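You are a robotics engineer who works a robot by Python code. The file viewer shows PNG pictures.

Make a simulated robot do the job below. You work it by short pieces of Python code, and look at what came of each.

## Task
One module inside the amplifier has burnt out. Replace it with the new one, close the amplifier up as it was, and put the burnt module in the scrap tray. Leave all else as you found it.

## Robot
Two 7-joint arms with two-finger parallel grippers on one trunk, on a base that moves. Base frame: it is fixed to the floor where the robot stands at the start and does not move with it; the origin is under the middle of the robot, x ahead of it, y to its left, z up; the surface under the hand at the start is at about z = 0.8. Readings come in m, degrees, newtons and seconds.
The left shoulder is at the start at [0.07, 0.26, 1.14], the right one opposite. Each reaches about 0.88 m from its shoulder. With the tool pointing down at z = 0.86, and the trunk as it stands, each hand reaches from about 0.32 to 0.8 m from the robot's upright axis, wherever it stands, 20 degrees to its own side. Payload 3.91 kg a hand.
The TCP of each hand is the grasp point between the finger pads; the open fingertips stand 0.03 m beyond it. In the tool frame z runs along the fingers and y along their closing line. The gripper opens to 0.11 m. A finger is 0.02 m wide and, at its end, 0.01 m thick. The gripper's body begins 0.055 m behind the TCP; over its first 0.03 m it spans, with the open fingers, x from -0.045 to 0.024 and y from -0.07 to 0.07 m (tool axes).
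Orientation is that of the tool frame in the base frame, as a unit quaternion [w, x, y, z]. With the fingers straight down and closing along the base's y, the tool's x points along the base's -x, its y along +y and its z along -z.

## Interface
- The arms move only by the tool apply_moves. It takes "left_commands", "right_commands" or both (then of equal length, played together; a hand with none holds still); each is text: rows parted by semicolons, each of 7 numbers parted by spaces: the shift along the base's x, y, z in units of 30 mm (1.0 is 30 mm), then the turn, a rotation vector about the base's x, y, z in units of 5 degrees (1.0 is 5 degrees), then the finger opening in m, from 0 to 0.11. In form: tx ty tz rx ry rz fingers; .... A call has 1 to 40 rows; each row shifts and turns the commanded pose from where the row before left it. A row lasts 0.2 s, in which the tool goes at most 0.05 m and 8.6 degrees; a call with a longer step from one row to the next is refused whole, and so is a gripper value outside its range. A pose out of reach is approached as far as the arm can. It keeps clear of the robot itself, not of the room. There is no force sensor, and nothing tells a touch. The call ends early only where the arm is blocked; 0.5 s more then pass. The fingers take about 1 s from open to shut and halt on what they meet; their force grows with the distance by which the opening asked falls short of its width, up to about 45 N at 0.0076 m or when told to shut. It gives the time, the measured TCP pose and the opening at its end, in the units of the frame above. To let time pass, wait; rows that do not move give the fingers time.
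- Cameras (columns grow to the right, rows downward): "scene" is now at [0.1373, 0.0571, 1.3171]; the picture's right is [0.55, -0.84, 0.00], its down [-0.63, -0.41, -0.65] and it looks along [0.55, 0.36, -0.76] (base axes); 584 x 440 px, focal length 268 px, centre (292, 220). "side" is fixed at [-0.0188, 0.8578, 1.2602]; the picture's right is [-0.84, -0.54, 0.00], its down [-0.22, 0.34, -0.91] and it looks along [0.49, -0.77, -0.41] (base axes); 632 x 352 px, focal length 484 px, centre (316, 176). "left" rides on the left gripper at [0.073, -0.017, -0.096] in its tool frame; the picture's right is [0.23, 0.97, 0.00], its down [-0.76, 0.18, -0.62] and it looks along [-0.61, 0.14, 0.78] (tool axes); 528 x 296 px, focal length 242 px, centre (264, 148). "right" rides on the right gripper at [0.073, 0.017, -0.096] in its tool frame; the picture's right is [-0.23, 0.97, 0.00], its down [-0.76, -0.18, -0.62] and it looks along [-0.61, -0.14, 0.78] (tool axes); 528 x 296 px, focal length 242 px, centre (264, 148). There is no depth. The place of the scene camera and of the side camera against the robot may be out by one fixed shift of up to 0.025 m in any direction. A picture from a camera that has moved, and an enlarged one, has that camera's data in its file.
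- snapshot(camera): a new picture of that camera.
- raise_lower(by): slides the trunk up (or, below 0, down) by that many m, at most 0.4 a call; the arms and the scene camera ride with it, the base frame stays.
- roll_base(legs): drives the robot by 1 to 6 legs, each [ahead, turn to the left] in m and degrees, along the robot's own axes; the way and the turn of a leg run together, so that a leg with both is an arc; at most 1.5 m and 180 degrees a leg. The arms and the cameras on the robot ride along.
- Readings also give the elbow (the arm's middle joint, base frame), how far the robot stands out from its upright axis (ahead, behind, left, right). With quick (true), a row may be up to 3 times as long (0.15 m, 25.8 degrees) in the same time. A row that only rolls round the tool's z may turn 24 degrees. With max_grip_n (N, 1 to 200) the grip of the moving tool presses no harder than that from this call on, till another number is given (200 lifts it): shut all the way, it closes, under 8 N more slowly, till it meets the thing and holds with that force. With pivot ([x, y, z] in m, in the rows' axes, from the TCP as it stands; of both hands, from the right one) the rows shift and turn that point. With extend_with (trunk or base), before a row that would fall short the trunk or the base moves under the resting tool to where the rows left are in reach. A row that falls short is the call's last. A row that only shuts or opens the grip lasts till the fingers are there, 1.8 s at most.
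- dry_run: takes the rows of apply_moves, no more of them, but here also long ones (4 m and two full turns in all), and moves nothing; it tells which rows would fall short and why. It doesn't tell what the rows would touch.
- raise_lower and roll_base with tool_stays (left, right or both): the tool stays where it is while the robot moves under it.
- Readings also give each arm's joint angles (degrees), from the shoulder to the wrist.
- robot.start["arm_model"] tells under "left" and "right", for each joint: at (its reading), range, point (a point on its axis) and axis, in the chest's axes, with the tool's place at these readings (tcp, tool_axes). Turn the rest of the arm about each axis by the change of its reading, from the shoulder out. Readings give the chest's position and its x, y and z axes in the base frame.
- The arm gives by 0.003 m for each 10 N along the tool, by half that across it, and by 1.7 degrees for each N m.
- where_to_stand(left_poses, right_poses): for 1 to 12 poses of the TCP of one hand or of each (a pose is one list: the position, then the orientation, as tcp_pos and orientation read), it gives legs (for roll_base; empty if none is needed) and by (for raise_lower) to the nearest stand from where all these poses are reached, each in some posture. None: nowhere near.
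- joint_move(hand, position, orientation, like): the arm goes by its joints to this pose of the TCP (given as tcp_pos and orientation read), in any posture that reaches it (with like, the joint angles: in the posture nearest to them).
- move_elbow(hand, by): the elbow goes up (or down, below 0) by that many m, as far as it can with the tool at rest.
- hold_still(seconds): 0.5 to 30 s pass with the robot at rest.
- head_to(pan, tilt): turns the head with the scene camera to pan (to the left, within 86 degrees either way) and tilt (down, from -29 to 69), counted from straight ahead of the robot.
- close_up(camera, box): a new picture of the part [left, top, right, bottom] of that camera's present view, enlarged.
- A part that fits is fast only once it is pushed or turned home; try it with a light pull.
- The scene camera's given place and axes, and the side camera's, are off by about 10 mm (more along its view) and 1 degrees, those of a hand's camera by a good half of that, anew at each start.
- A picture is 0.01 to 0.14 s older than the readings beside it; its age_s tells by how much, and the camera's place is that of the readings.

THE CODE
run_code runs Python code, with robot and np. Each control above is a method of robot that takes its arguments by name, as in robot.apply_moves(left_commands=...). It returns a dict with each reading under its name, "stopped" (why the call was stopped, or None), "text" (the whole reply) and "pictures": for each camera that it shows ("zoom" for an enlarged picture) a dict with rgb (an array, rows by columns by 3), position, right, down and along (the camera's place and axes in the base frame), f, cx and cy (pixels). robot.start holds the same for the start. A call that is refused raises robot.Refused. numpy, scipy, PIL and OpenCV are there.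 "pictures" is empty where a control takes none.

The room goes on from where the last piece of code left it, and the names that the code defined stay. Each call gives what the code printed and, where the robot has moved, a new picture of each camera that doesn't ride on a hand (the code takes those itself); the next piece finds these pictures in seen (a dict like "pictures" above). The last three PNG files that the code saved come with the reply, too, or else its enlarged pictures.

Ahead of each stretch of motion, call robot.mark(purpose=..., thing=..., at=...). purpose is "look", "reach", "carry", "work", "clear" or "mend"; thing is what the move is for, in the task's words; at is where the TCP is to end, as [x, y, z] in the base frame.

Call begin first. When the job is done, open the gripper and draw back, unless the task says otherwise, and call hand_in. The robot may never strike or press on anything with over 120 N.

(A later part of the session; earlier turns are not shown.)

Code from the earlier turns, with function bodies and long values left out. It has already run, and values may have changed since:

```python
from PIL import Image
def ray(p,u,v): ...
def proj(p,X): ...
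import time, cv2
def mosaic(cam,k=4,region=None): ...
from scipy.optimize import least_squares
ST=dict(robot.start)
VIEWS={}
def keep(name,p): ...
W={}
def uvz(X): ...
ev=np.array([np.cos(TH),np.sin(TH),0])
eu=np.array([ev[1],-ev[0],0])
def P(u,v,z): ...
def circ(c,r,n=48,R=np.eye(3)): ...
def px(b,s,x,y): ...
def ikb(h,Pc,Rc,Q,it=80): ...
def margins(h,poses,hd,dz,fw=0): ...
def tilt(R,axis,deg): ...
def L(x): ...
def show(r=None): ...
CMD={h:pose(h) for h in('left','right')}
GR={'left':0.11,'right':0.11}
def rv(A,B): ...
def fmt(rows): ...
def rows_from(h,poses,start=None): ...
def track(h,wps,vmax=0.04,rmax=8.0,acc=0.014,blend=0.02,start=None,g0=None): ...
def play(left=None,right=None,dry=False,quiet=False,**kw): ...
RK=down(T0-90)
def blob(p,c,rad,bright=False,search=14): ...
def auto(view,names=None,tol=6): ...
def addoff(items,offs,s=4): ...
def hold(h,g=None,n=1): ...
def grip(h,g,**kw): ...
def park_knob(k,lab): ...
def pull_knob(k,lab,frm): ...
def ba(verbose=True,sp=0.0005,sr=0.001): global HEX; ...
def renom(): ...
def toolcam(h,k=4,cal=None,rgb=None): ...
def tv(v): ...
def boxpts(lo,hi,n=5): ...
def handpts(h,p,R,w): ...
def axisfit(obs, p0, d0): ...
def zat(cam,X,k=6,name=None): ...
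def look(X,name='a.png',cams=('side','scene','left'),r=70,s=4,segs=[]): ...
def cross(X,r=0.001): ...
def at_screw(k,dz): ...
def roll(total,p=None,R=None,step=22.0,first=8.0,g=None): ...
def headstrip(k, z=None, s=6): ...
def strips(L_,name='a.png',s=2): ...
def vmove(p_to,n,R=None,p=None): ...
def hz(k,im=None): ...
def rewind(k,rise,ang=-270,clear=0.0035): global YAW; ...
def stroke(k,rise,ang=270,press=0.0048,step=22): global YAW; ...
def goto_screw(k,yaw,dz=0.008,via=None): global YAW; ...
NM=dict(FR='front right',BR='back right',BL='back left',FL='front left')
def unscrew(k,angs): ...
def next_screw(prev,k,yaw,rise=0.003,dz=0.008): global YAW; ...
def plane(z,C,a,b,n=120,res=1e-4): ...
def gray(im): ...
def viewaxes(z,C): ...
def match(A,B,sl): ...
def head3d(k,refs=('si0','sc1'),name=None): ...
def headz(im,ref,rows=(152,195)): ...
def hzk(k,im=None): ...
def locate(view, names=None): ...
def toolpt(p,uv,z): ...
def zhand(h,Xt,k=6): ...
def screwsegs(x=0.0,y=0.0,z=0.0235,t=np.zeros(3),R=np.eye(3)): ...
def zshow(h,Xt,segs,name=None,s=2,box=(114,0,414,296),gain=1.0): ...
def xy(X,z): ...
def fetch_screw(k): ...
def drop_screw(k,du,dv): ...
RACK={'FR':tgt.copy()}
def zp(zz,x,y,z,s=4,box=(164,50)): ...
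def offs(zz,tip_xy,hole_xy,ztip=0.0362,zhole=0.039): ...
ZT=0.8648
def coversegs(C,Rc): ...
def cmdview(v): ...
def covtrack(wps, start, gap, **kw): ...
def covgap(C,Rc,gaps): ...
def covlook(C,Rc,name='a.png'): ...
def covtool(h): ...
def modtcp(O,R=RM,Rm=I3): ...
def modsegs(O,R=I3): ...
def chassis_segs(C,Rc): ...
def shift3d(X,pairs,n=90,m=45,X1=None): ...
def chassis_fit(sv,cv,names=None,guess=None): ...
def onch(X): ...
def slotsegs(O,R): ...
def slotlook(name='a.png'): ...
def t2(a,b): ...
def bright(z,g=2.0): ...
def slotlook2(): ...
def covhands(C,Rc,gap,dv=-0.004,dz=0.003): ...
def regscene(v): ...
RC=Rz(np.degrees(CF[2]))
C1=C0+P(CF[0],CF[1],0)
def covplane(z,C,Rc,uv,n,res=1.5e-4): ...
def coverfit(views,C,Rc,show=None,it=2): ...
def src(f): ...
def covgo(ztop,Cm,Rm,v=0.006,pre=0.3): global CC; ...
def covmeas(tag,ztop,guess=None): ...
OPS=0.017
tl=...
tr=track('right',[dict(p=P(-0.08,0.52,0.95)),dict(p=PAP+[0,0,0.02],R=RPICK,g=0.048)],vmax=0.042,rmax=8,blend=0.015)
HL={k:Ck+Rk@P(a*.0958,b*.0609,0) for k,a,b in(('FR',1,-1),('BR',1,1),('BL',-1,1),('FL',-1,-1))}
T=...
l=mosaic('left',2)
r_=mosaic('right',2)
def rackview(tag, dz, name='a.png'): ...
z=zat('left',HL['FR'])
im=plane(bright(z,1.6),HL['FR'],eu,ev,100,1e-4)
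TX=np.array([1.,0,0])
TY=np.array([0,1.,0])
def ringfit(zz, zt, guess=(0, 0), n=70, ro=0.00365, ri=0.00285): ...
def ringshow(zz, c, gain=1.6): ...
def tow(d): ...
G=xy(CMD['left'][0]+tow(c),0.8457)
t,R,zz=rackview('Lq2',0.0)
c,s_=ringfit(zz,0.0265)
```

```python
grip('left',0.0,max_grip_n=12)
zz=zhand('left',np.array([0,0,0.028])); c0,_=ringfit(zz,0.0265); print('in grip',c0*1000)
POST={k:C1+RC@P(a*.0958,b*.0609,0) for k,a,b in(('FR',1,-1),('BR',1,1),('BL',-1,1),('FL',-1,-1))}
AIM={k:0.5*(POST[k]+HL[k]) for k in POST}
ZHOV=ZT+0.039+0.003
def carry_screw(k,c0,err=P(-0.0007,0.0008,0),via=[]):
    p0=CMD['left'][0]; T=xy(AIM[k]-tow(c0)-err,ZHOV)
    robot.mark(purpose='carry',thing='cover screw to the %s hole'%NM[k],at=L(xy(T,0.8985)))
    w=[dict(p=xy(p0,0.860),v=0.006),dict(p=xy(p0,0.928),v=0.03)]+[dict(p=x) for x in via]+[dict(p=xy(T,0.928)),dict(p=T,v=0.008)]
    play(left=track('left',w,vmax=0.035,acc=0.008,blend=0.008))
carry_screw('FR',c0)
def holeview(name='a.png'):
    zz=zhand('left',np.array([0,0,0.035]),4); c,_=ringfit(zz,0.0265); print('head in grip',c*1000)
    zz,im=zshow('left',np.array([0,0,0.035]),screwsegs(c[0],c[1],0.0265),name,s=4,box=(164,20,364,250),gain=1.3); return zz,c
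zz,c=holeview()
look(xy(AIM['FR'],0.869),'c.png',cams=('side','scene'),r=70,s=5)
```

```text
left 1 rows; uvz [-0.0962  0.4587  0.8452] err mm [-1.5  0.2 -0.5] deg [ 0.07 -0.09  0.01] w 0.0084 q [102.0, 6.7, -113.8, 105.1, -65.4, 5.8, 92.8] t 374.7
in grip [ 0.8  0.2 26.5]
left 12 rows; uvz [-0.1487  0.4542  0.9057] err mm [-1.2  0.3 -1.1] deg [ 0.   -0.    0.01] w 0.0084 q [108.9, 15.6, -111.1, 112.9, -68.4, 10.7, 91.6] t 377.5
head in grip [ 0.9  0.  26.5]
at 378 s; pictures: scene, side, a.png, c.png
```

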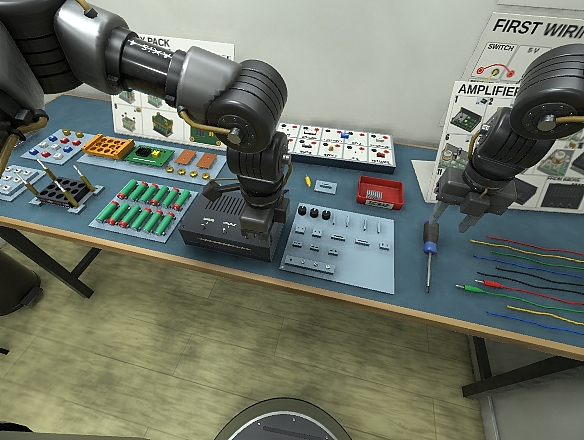

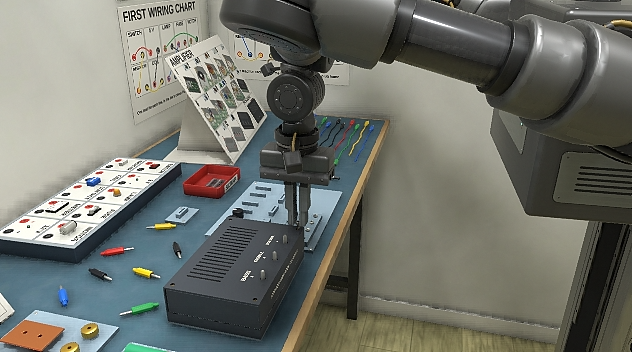

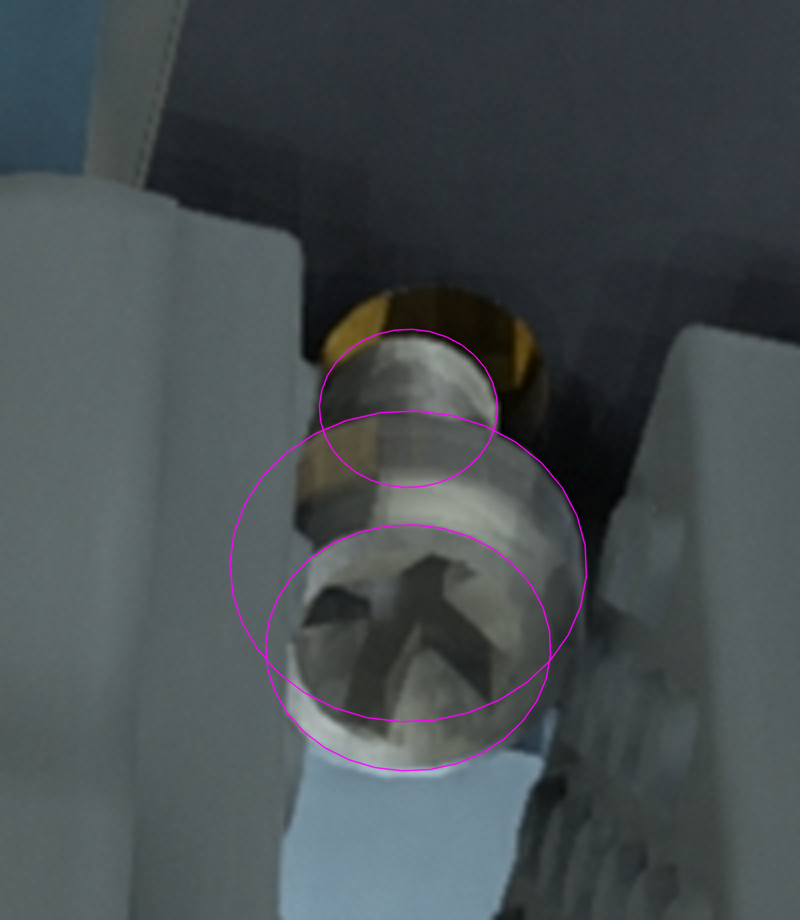

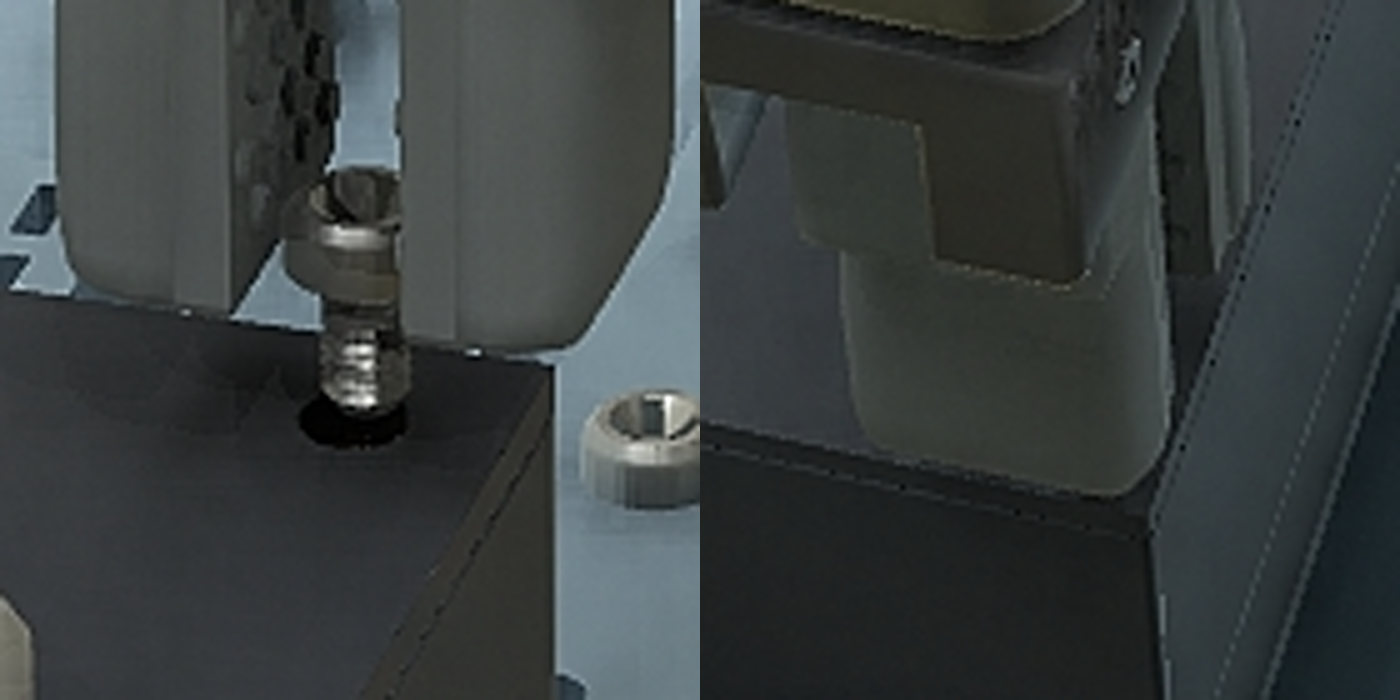

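```python
o=look(xy(AIM['FR'],0.869),None,cams=('side',),r=70,s=5)[0]
def reld(o,zz,c,head_s,hole_s,hole_h,box=(164,20)):
    # vector from the head's top centre to the hole's centre (base frame), from the side and hand pictures
    z,b,s=o['side']; R=CMD['left'][1]
    Hs=px(b,s,*hole_s); oo,dd=ray(z,*Hs); H=oo+dd*(ZT-oo[2])/dd[2]
    hh=(box[0]+(hole_h[0]+.5)/4,box[1]+(hole_h[1]+.5)/4)
    def f(D):
        e1=(proj(z,H-D)-np.array(px(b,s,*head_s)))*((H-z['position'])@z['along'])/z['f']
        X=c+R.T@D; e2=(proj(zz,X)-np.array(hh))*((X-zz['position'])@zz['along'])/zz['f']
        return np.r_[e1,e2]*1000
    r=least_squares(f,np.array([0,0,-0.014]),x_scale=1e-3); print('head->hole uvz mm',np.round(np.array([r.x@eu,r.x@ev,r.x[2]])*1000,2),'res',np.round(r.fun,2),'hole',uvz(H)); return r.x
D=reld(o,zz,c,(361,200),(353,421),(433,388))
print({k:np.round(np.array([(POST[k]-HL[k])@eu,(POST[k]-HL[k])@ev])*1000,2) for k in HL})
```

```text
head->hole uvz mm [  0.14   0.7  -14.2 ] res [ 0.03 -0.   -0.03  0.  ] hole [-0.149   0.4548  0.8648]
{'FR': array([-0.16,  0.83]), 'BR': array([-0.8 ,  0.84]), 'BL': array([-0.8 , -0.18]), 'FL': array([-0.16, -0.18])}
at 378 s; pictures: 1304_zoom.png
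```

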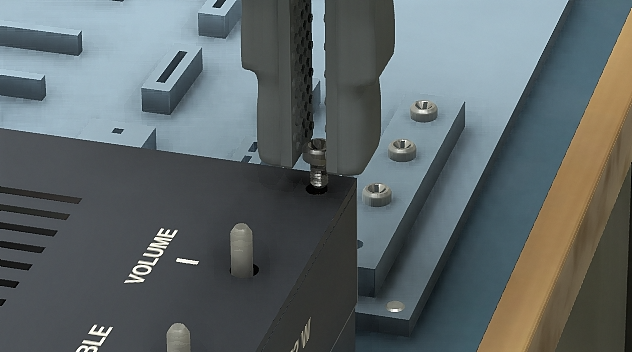

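```python
def insert(D,post,depth=0.0072,extra=0.0002):
    p0=CMD['left'][0]; T=p0+np.array([D[0],D[1],0])+post; zf=p0[2]+D[2]+depth-extra
    a=[(xy(T,p0[2]-0.0005),RK,0.0)]*2; n=int(np.ceil((a[0][0][2]-zf)/0.002))
    a+=[(xy(T,a[0][0][2]+(zf-a[0][0][2])*(i+1)/n),RK,0.0) for i in range(n)]
    play(left=a)
insert(D,P(-0.0003,0.0005,0))
zz,c=holeview()
o=look(xy(AIM['FR'],0.869),'c.png',cams=('side',),r=70,s=5,segs=circ(xy(POST['FR'],0.872),0.0036))
```

```text
left 6 rows; uvz [-0.149   0.4566  0.8989] err mm [-1.4  1.5 -0.7] deg [ 0.07 -0.09  0.01] w 0.0084 q [108.5, 15.3, -112.5, 112.4, -67.2, 10.0, 91.2] t 379.0
head in grip [ 0.45  0.15 26.5 ]
at 379 s; pictures: scene, side, a.png, c.png
```

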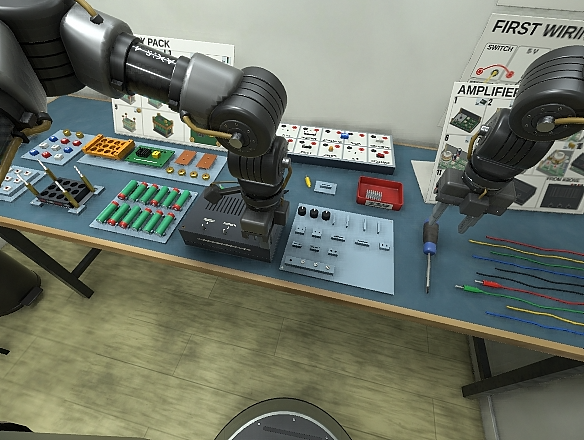

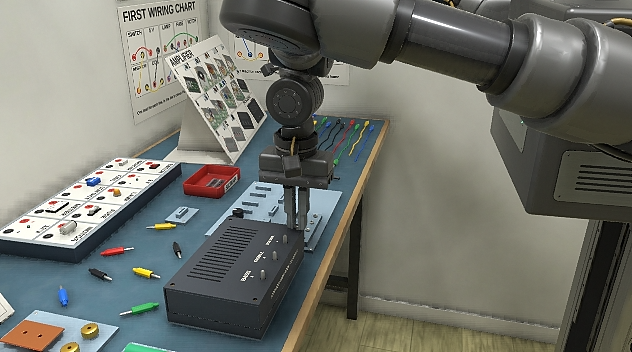

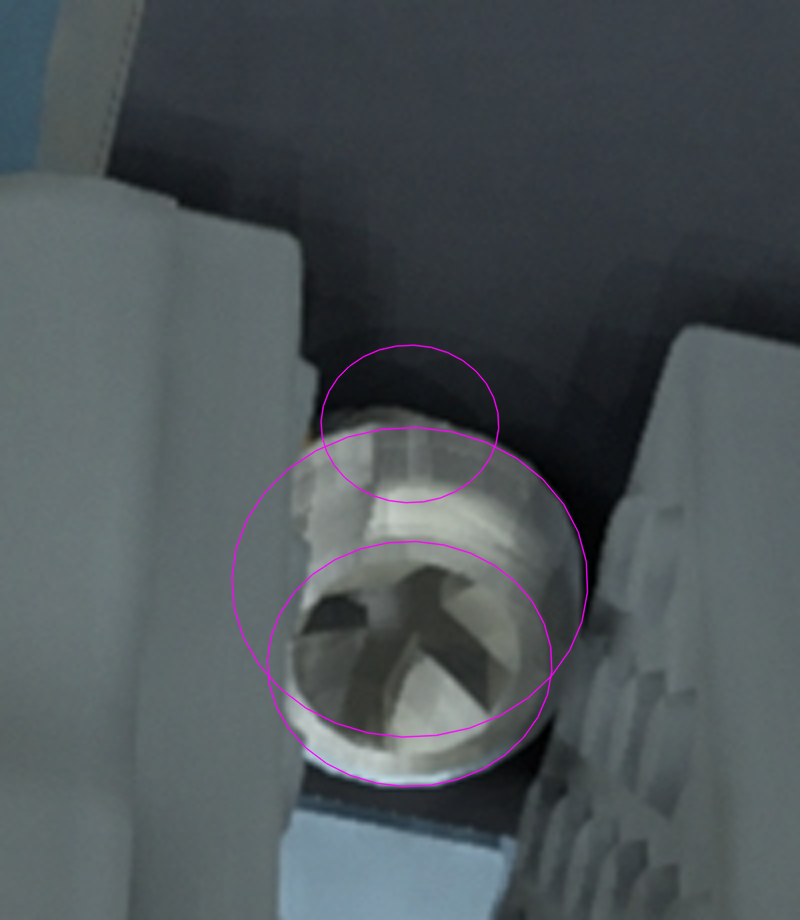

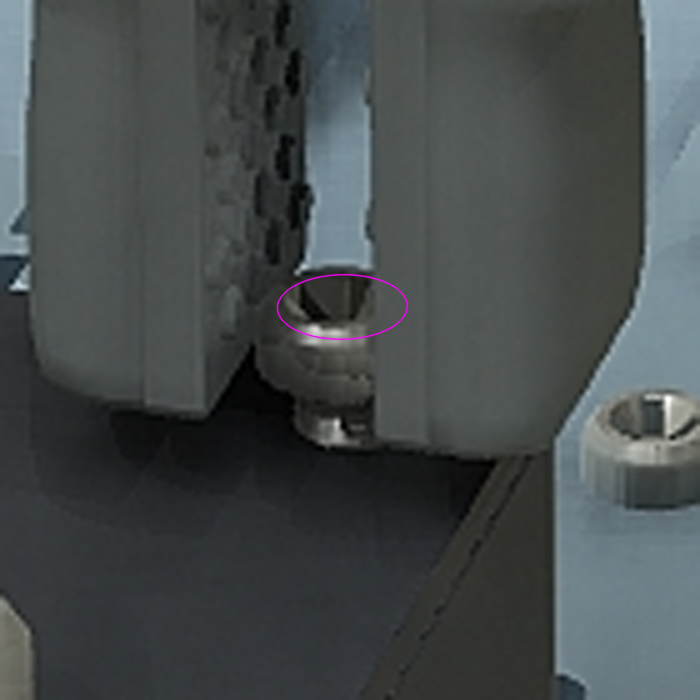

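```python
robot.mark(purpose='clear',thing='front right cover screw',at=L(xy(CMD['left'][0],0.928)))
grip('left',OPS)
zz=zhand('left',np.array([0,0,0.030]),4); c,_=ringfit(zz,0.0268); print(c*1000)
CROSS={}; Image.fromarray(ringshow(zz,c)).save('b.png')
o=look(xy(AIM['FR'],0.869),'c.png',cams=('side',),r=70,s=5,segs=circ(xy(POST['FR'],0.872),0.0036))
```

```text
left 1 rows; uvz [-0.1489  0.4567  0.8987] err mm [-1.4  1.6 -0.9] deg [ 0.07 -0.09  0.01] w 0.0172 q [108.5, 15.3, -112.5, 112.3, -67.2, 10.1, 91.1] t 379.8
[ 0.5  -0.45 26.8 ]
at 380 s; pictures: scene, side, b.png, c.png
```

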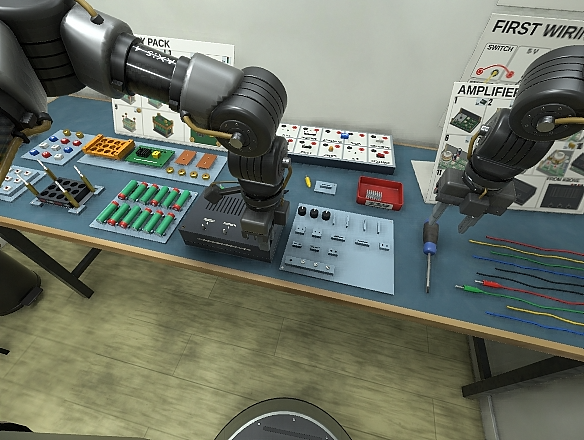

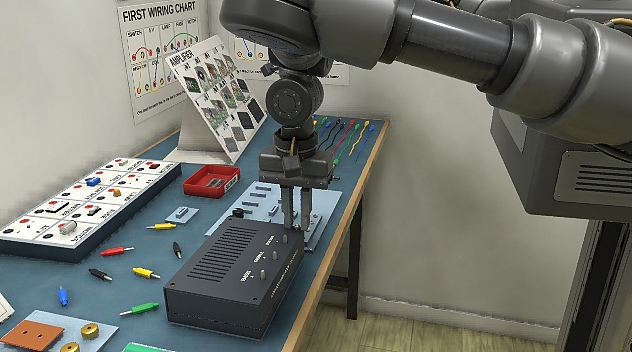

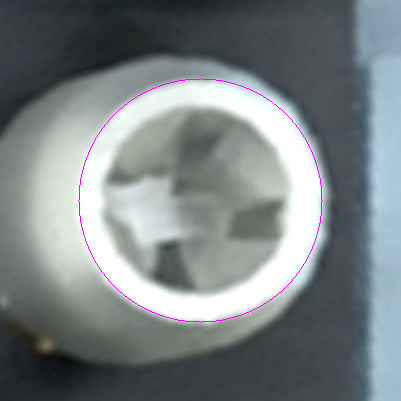

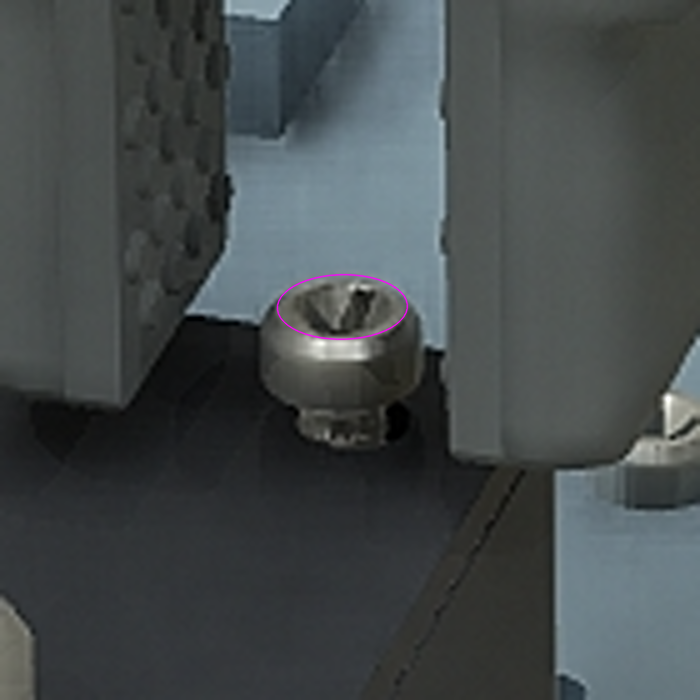

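```python
CROSS['FR']=-8
def to_rack(hk,nth,via=[]):
    p0=CMD['left'][0]; G=xy(W[hk]+P(0.0012,-0.0009,0),0.8457)
    robot.mark(purpose='reach',thing=nth+' cover screw in the rack',at=L(G))
    w=[dict(p=xy(p0,0.910),v=0.008),dict(p=xy(p0,0.928),v=0.02)]+[dict(p=x) for x in via]+[dict(p=xy(G,0.925)),dict(p=xy(G,0.858),v=0.03),dict(p=G,v=0.005)]
    play(left=track('left',w,vmax=0.04,acc=0.01,blend=0.008),max_grip_n=12)
    t,R,zz=rackview('Lq_'+hk,0.0); c,s_=ringfit(zz,0.0265); print('head in tool',c*1000,s_)
    look(xy(G,0.818),'c.png',cams=('side','scene'),r=90,s=4); return c
c=to_rack('h2','second')
```

```text
left 11 rows; uvz [-0.068   0.4591  0.8464] err mm [-0.6  0.5  0.7] deg [ 0.07 -0.09  0.01] w 0.0172 q [101.7, 2.7, -113.3, 102.3, -65.3, 6.7, 94.2] t 382.3
Lq_h2 median shift [-2.9592 -2.3191] 5 of 7
true TCP - cmd mm [-1.18  0.37  0.73] deg [-0.09 -0.13  0.09]
head in tool [ 0.8   1.05 26.5 ] 34.72073745727539
at 382 s; pictures: scene, side, a.png, c.png
```

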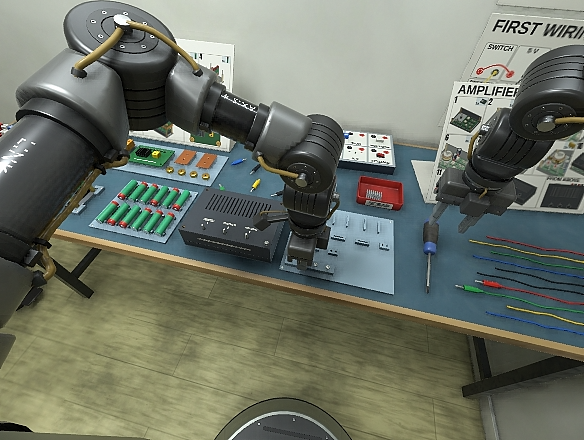

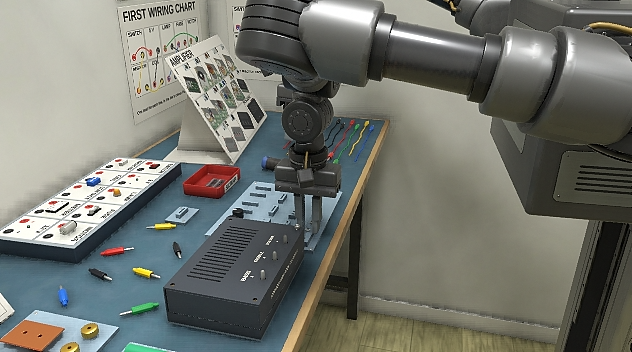

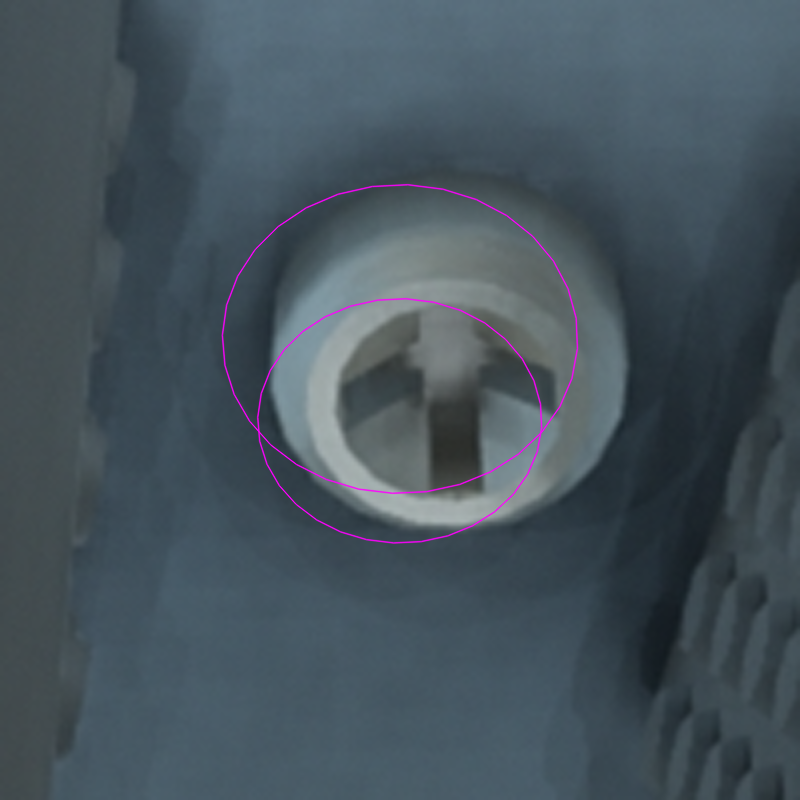

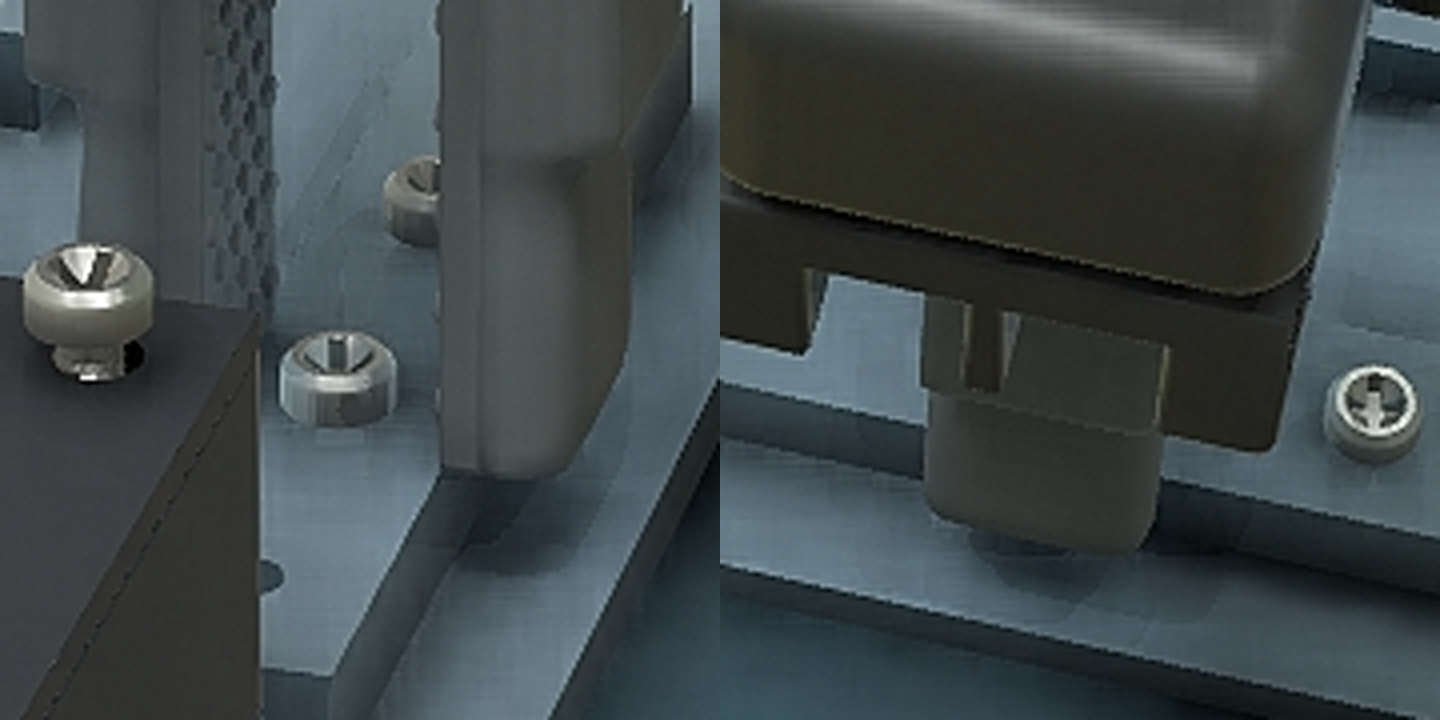

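```python
def pinch(c):
    p=CMD['left'][0]+tow([0,c[1]-0.0001]); play(left=[(p,RK,GR['left']),(p,RK,0.0)],max_grip_n=12)
    assert 0.0075<ST['left_grip_width']<0.0092, ST['left_grip_width']
    zz=zhand('left',np.array([0,0,0.028])); c0,_=ringfit(zz,0.0265); print('in grip',c0*1000); return c0
c0=pinch(c)
carry_screw('BR',c0,err=P(-0.0007,0.0004,0))
zz,c=holeview()
o=look(xy(AIM['BR'],0.869),'c.png',cams=('side',),r=70,s=5)
```

```text
left 2 rows; uvz [-0.0688  0.4604  0.8454] err mm [-1.3  1.  -0.3] deg [0.   0.   0.01] w 0.0079 q [101.7, 2.6, -113.4, 101.9, -65.4, 6.9, 94.0] t 383.6
in grip [ 0.5   0.25 26.5 ]
left 15 rows; uvz [-0.1481  0.5757  0.9063] err mm [-0.6 -0.3 -0.5] deg [-0.09 -0.07  0.17] w 0.0079 q [108.0, 7.0, -119.3, 79.8, -66.4, 22.3, 68.4] t 387.0
head in grip [ 0.7  0.  26.5]
at 387 s; pictures: scene, side, a.png, c.png
```

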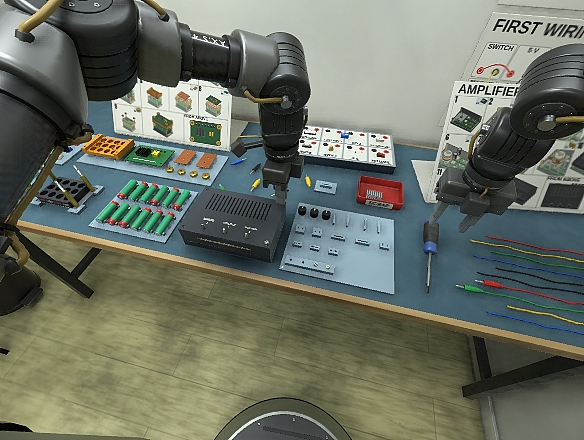

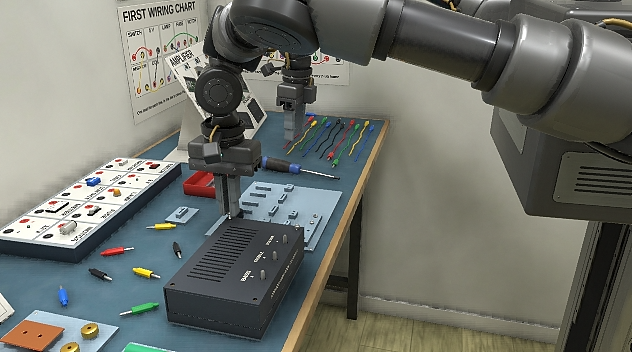

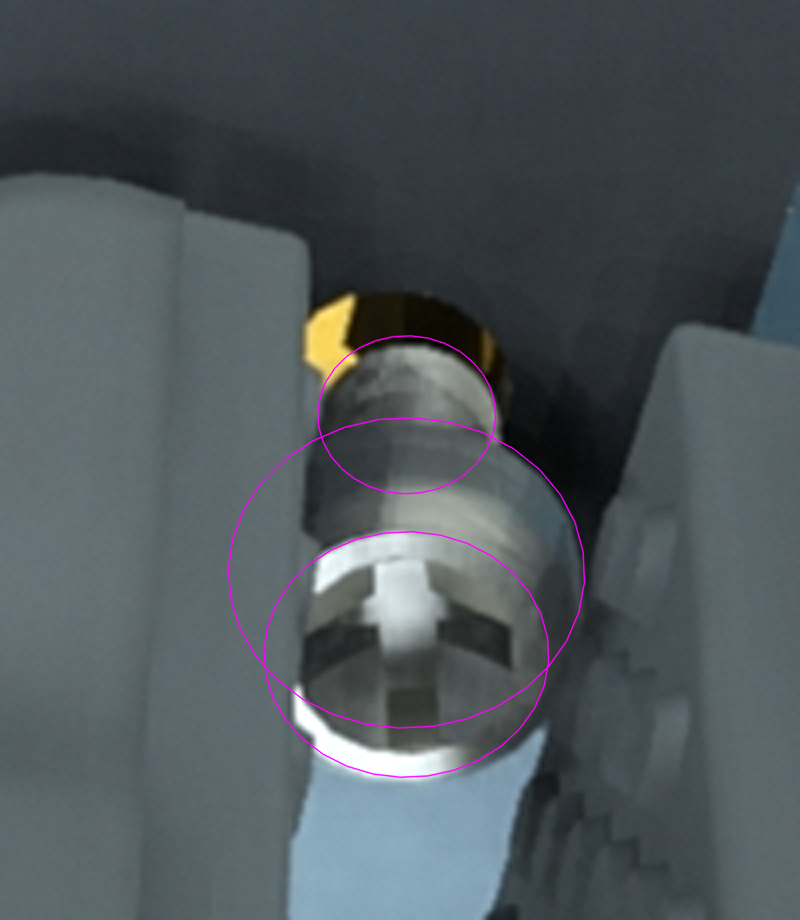

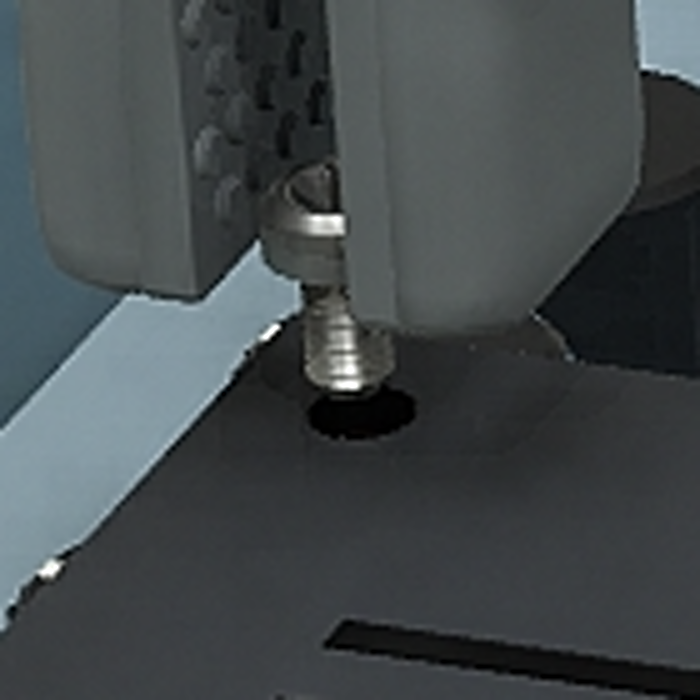

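```python
D=reld(o,zz,c,(337,191.5),(361,411),(399,393))
insert(D,P(-0.0004,0.0005,0))
zz,c=holeview()
o=look(xy(AIM['BR'],0.869),'c.png',cams=('side',),r=70,s=5,segs=circ(xy(POST['BR'],0.872),0.0036))
```

```text
head->hole uvz mm [  0.53  -0.13 -14.58] res [ 0.05 -0.01 -0.05  0.02] hole [-0.1483  0.5766  0.8648]
left 6 rows; uvz [-0.1478  0.5768  0.8985] err mm [-0.4  0.3 -0.7] deg [0.   0.   0.17] w 0.0079 q [107.2, 7.0, -119.4, 79.8, -66.0, 21.5, 68.6] t 388.5
head in grip [ 0.65  0.05 26.5 ]
at 389 s; pictures: scene, side, a.png, c.png
```

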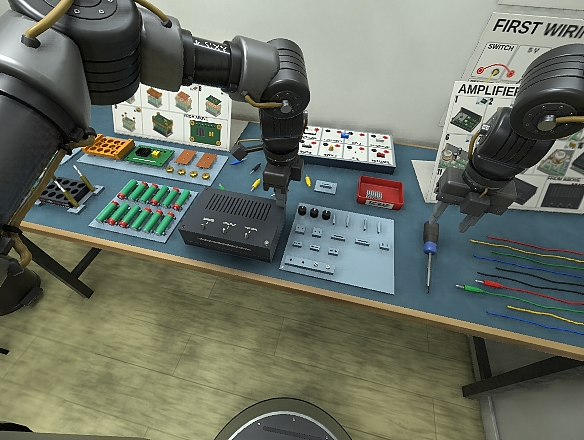

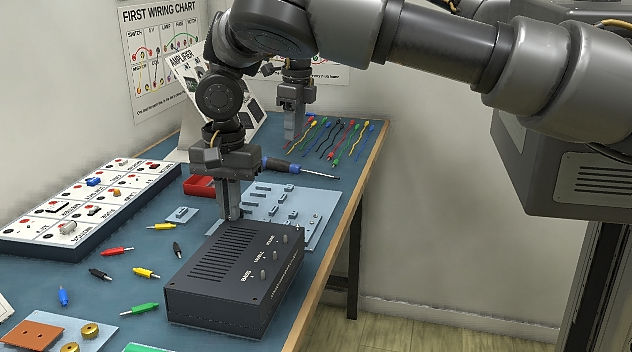

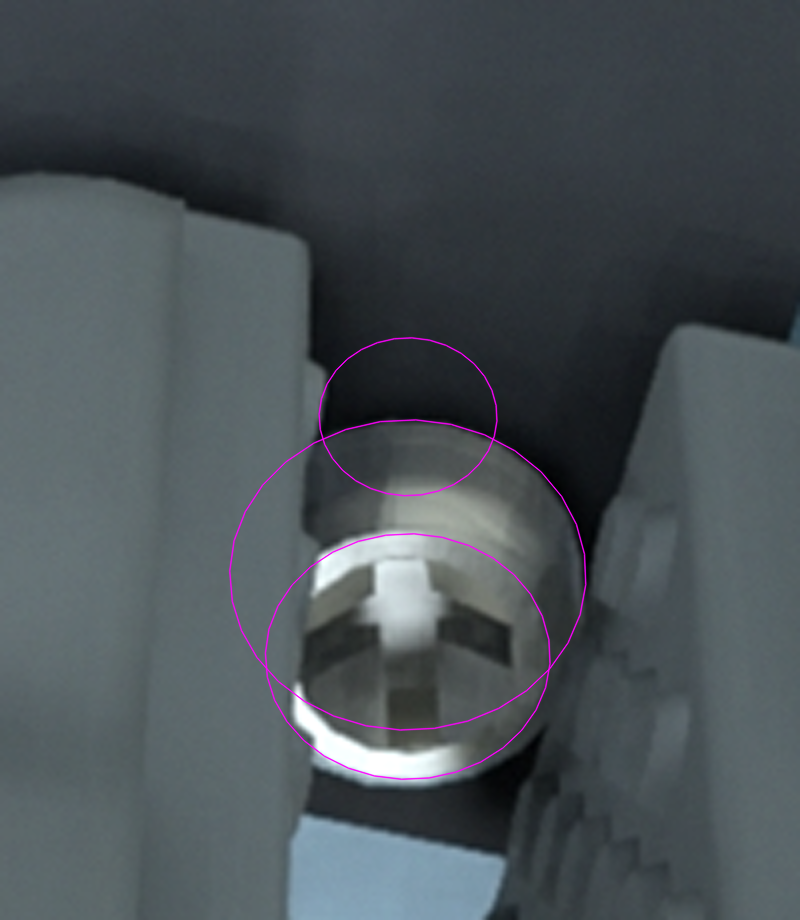

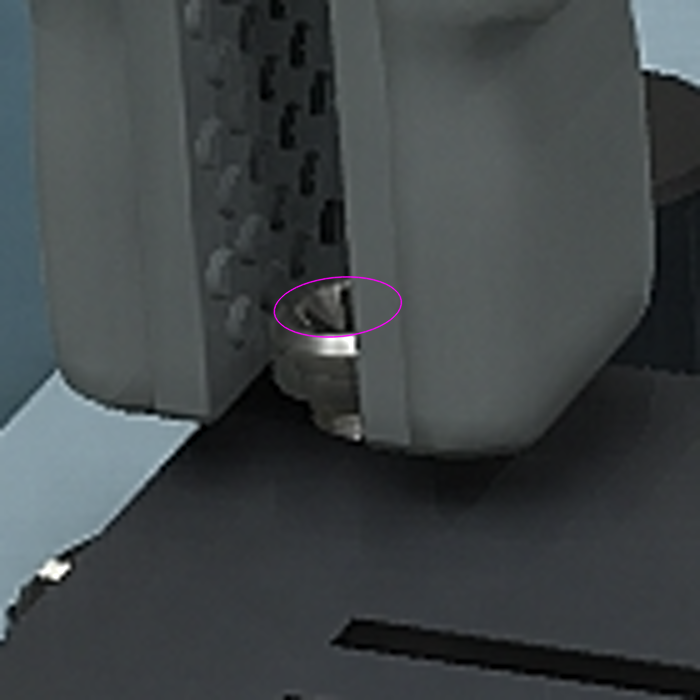

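```python
def letgo(k):
    robot.mark(purpose='clear',thing=NM[k]+' cover screw',at=L(xy(CMD['left'][0],0.928)))
    grip('left',OPS)
    zz=zhand('left',np.array([0,0,0.030]),4); c,_=ringfit(zz,0.0268); print(c*1000)
    o,im=look(xy(AIM[k],0.869),None,cams=('side',),r=70,s=5,segs=circ(xy(POST[k],0.872),0.0036))
    Image.fromarray(np.hstack([cv2.resize(ringshow(zz,c,1.2),(700,700)),im])).save('b.png')
letgo('BR')
c=to_rack('h3','third')
```

```text
left 1 rows; uvz [-0.1476  0.577   0.8982] err mm [-0.2  0.6 -1. ] deg [0.   0.   0.01] w 0.0169 q [107.2, 6.9, -119.4, 79.6, -66.0, 21.6, 68.5] t 389.3
[ 0.45 -0.15 26.8 ]
left 13 rows; uvz [-0.0407  0.4592  0.8461] err mm [-1.3  0.6  0.4] deg [0.   0.   0.01] w 0.0168 q [101.2, -1.2, -112.3, 98.8, -66.2, 7.7, 95.0] t 392.2
Lq_h3 median shift [6.5304 6.1578] 7 of 8
true TCP - cmd mm [-1.63  0.19  0.71] deg [-0.07 -0.03  0.08]
head in tool [-0.7  1.1 26.5] 31.598480224609375
at 392 s; pictures: scene, side, b.png, a.png, c.png
```

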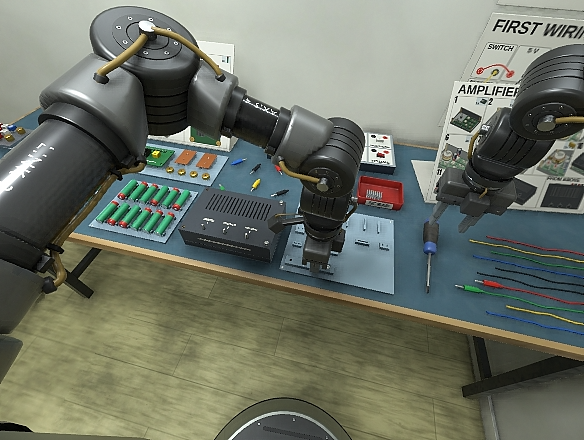

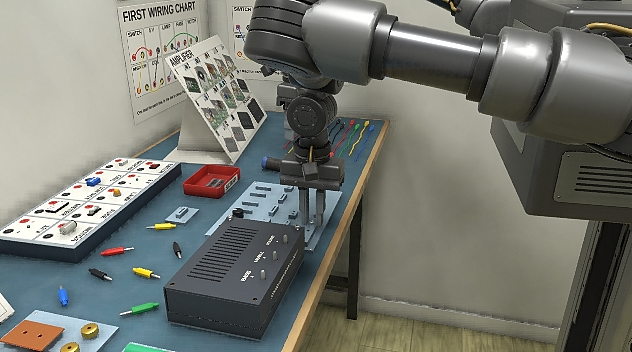

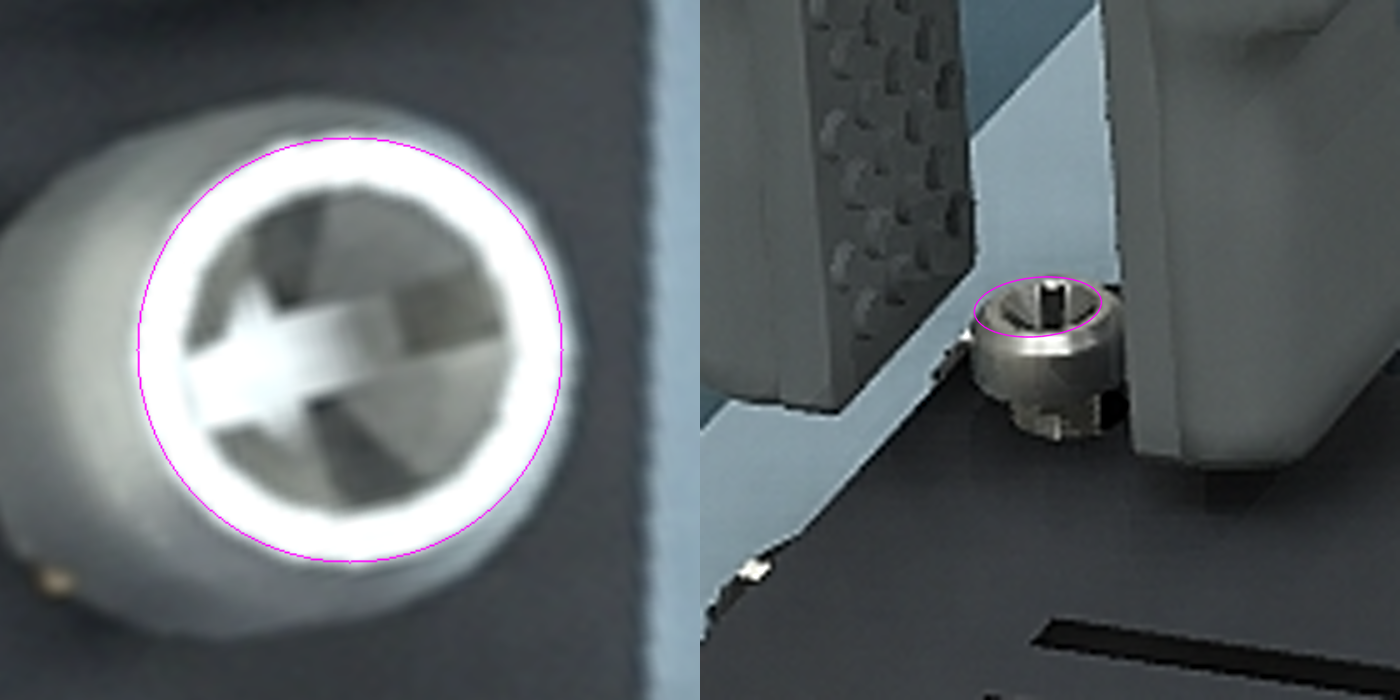

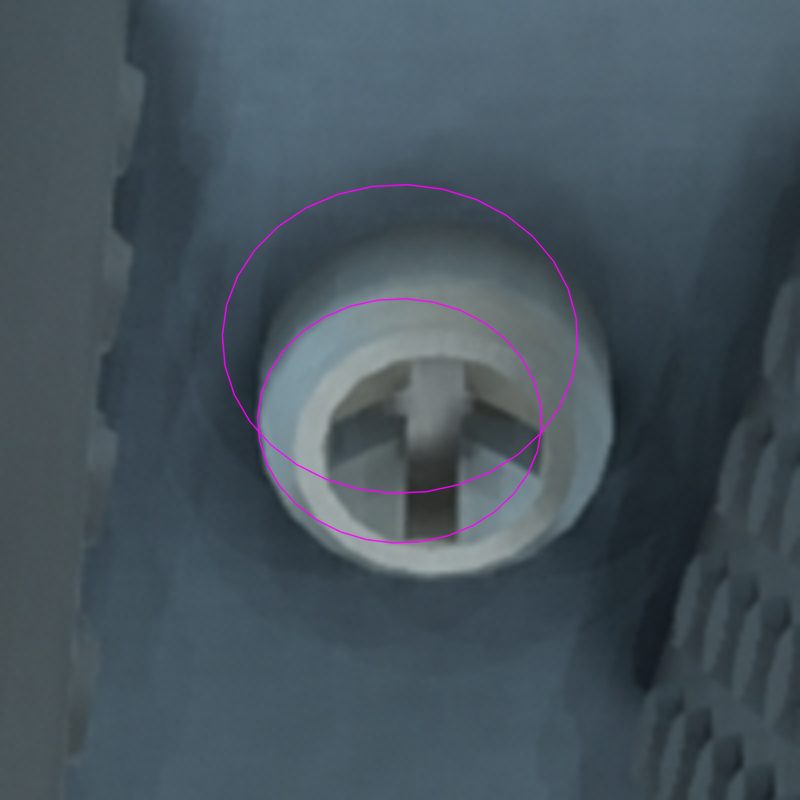

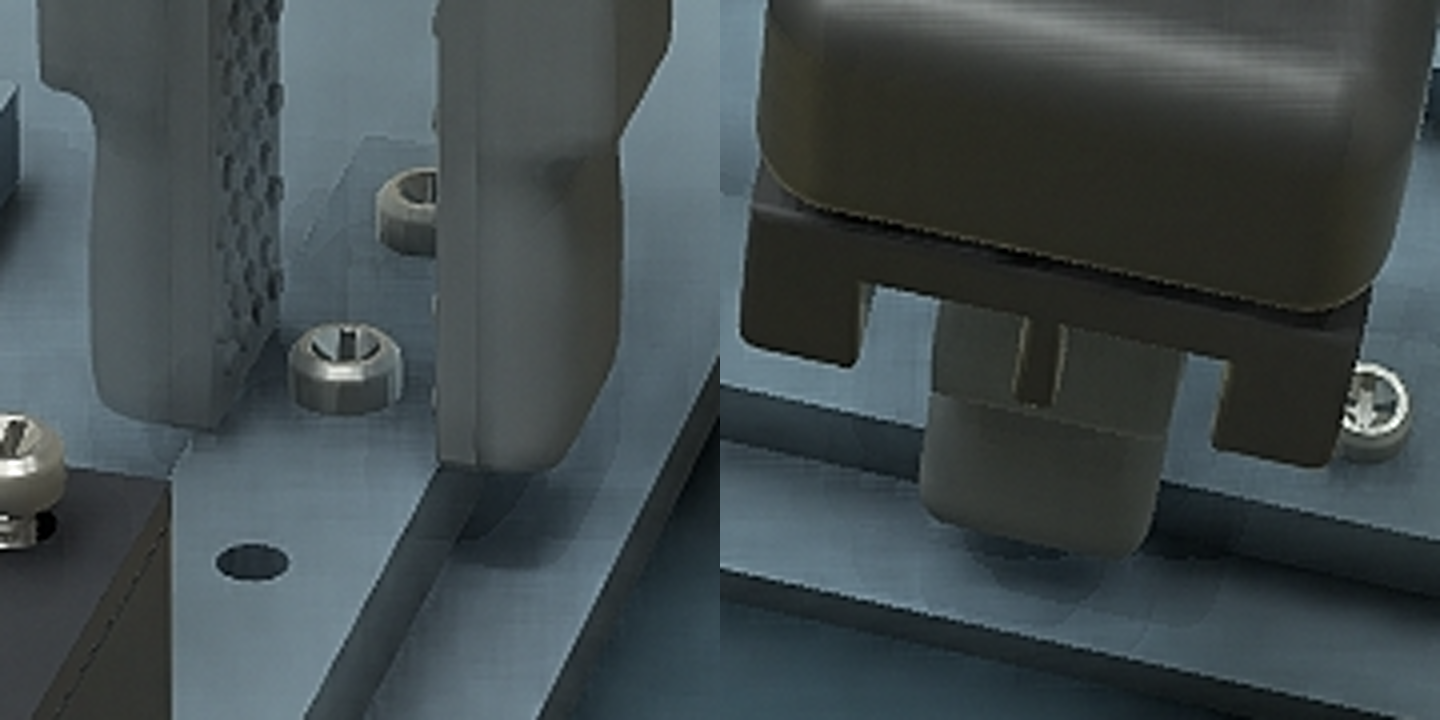

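```python
CROSS['BR']=17
c0=pinch(c)
carry_screw('BL',c0,err=P(-0.0007,0.0003,0))
zz,c=holeview()
o=look(xy(AIM['BL'],0.869),'c.png',cams=('side',),r=70,s=5)
```

```text
left 2 rows; uvz [-0.0413  0.4601  0.8458] err mm [-1.8  0.6  0.1] deg [0.   0.   0.01] w 0.0081 q [101.1, -1.2, -112.3, 98.6, -66.1, 7.8, 94.8] t 393.3
in grip [-0.85  0.35 26.5 ]
left 20 rows; uvz [-0.3412  0.5771  0.9057] err mm [-0.8  0.7 -1.1] deg [0.   0.   0.01] w 0.0081 q [110.3, 27.5, -125.9, 82.1, -66.3, 21.3, 49.0] t 397.7
head in grip [-0.8 -0.1 26.5]
at 398 s; pictures: scene, side, a.png, c.png
```

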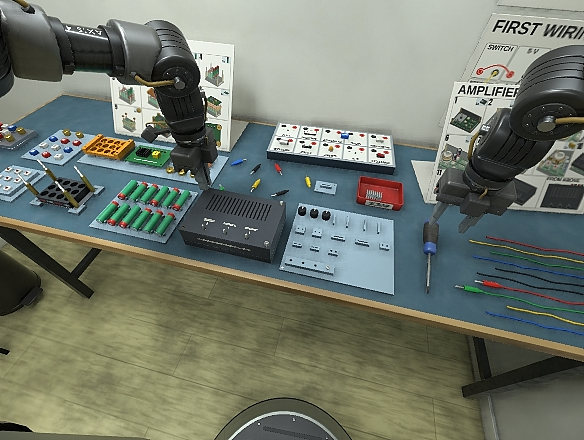

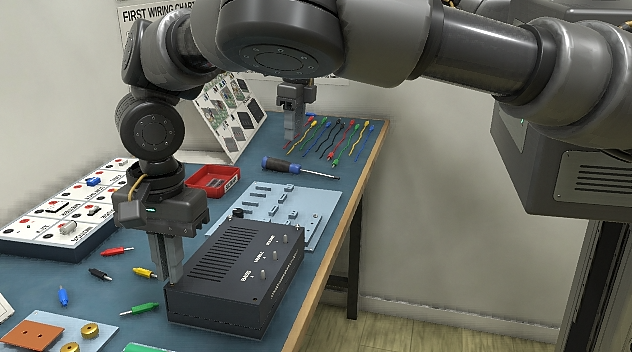

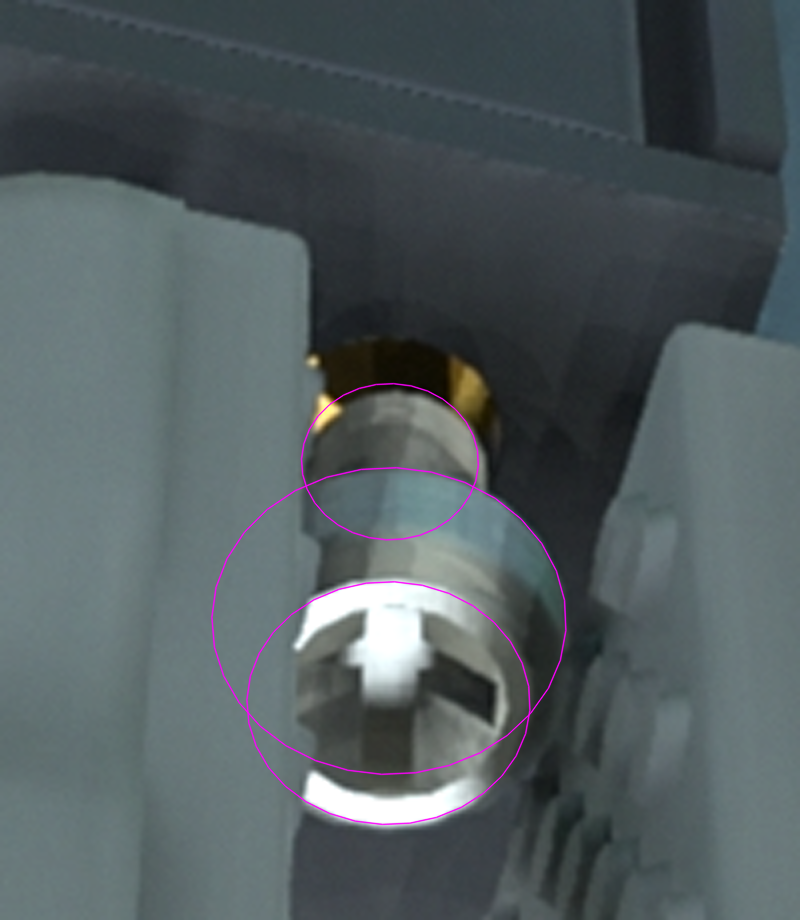

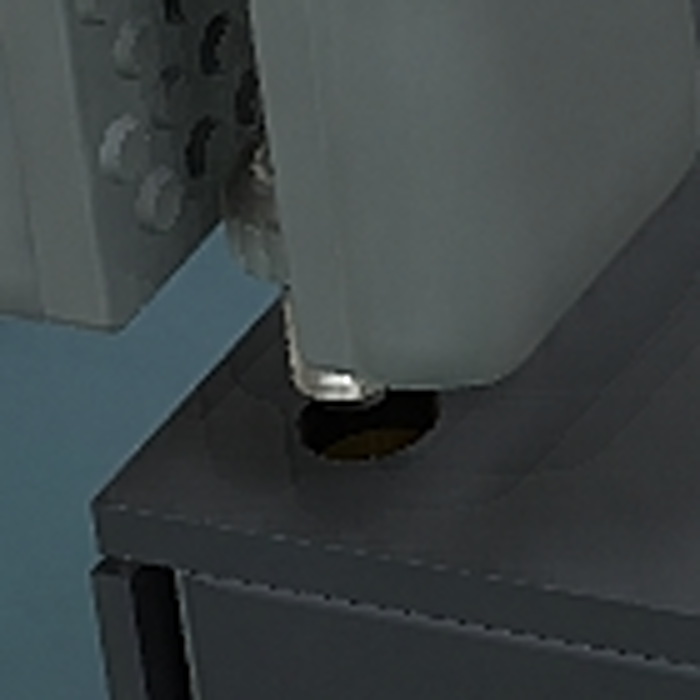

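```python
D=reld(o,zz,np.array([c[0],c[1],0.039]),(340,382),(369,421),(388,440))-np.array([0,0,0.0125])
insert(D,P(-0.0005,0.0,0))
zz,c=holeview()
o=look(xy(AIM['BL'],0.869),'c.png',cams=('side','scene'),r=70,s=5,segs=circ(xy(POST['BL'],0.872),0.0036))
```

```text
head->hole uvz mm [ 1.42  0.04 -3.36] res [ 0.24 -0.14 -0.24  0.18] hole [-0.3397  0.5772  0.8648]
left 7 rows; uvz [-0.3418  0.5784  0.8984] err mm [-2.2  1.9  0.5] deg [-0.07  0.09  0.1 ] w 0.0081 q [109.3, 27.4, -125.9, 81.9, -65.8, 20.5, 49.1] t 399.3
head in grip [-0.3  -0.05 26.5 ]
at 399 s; pictures: scene, side, a.png, c.png
```

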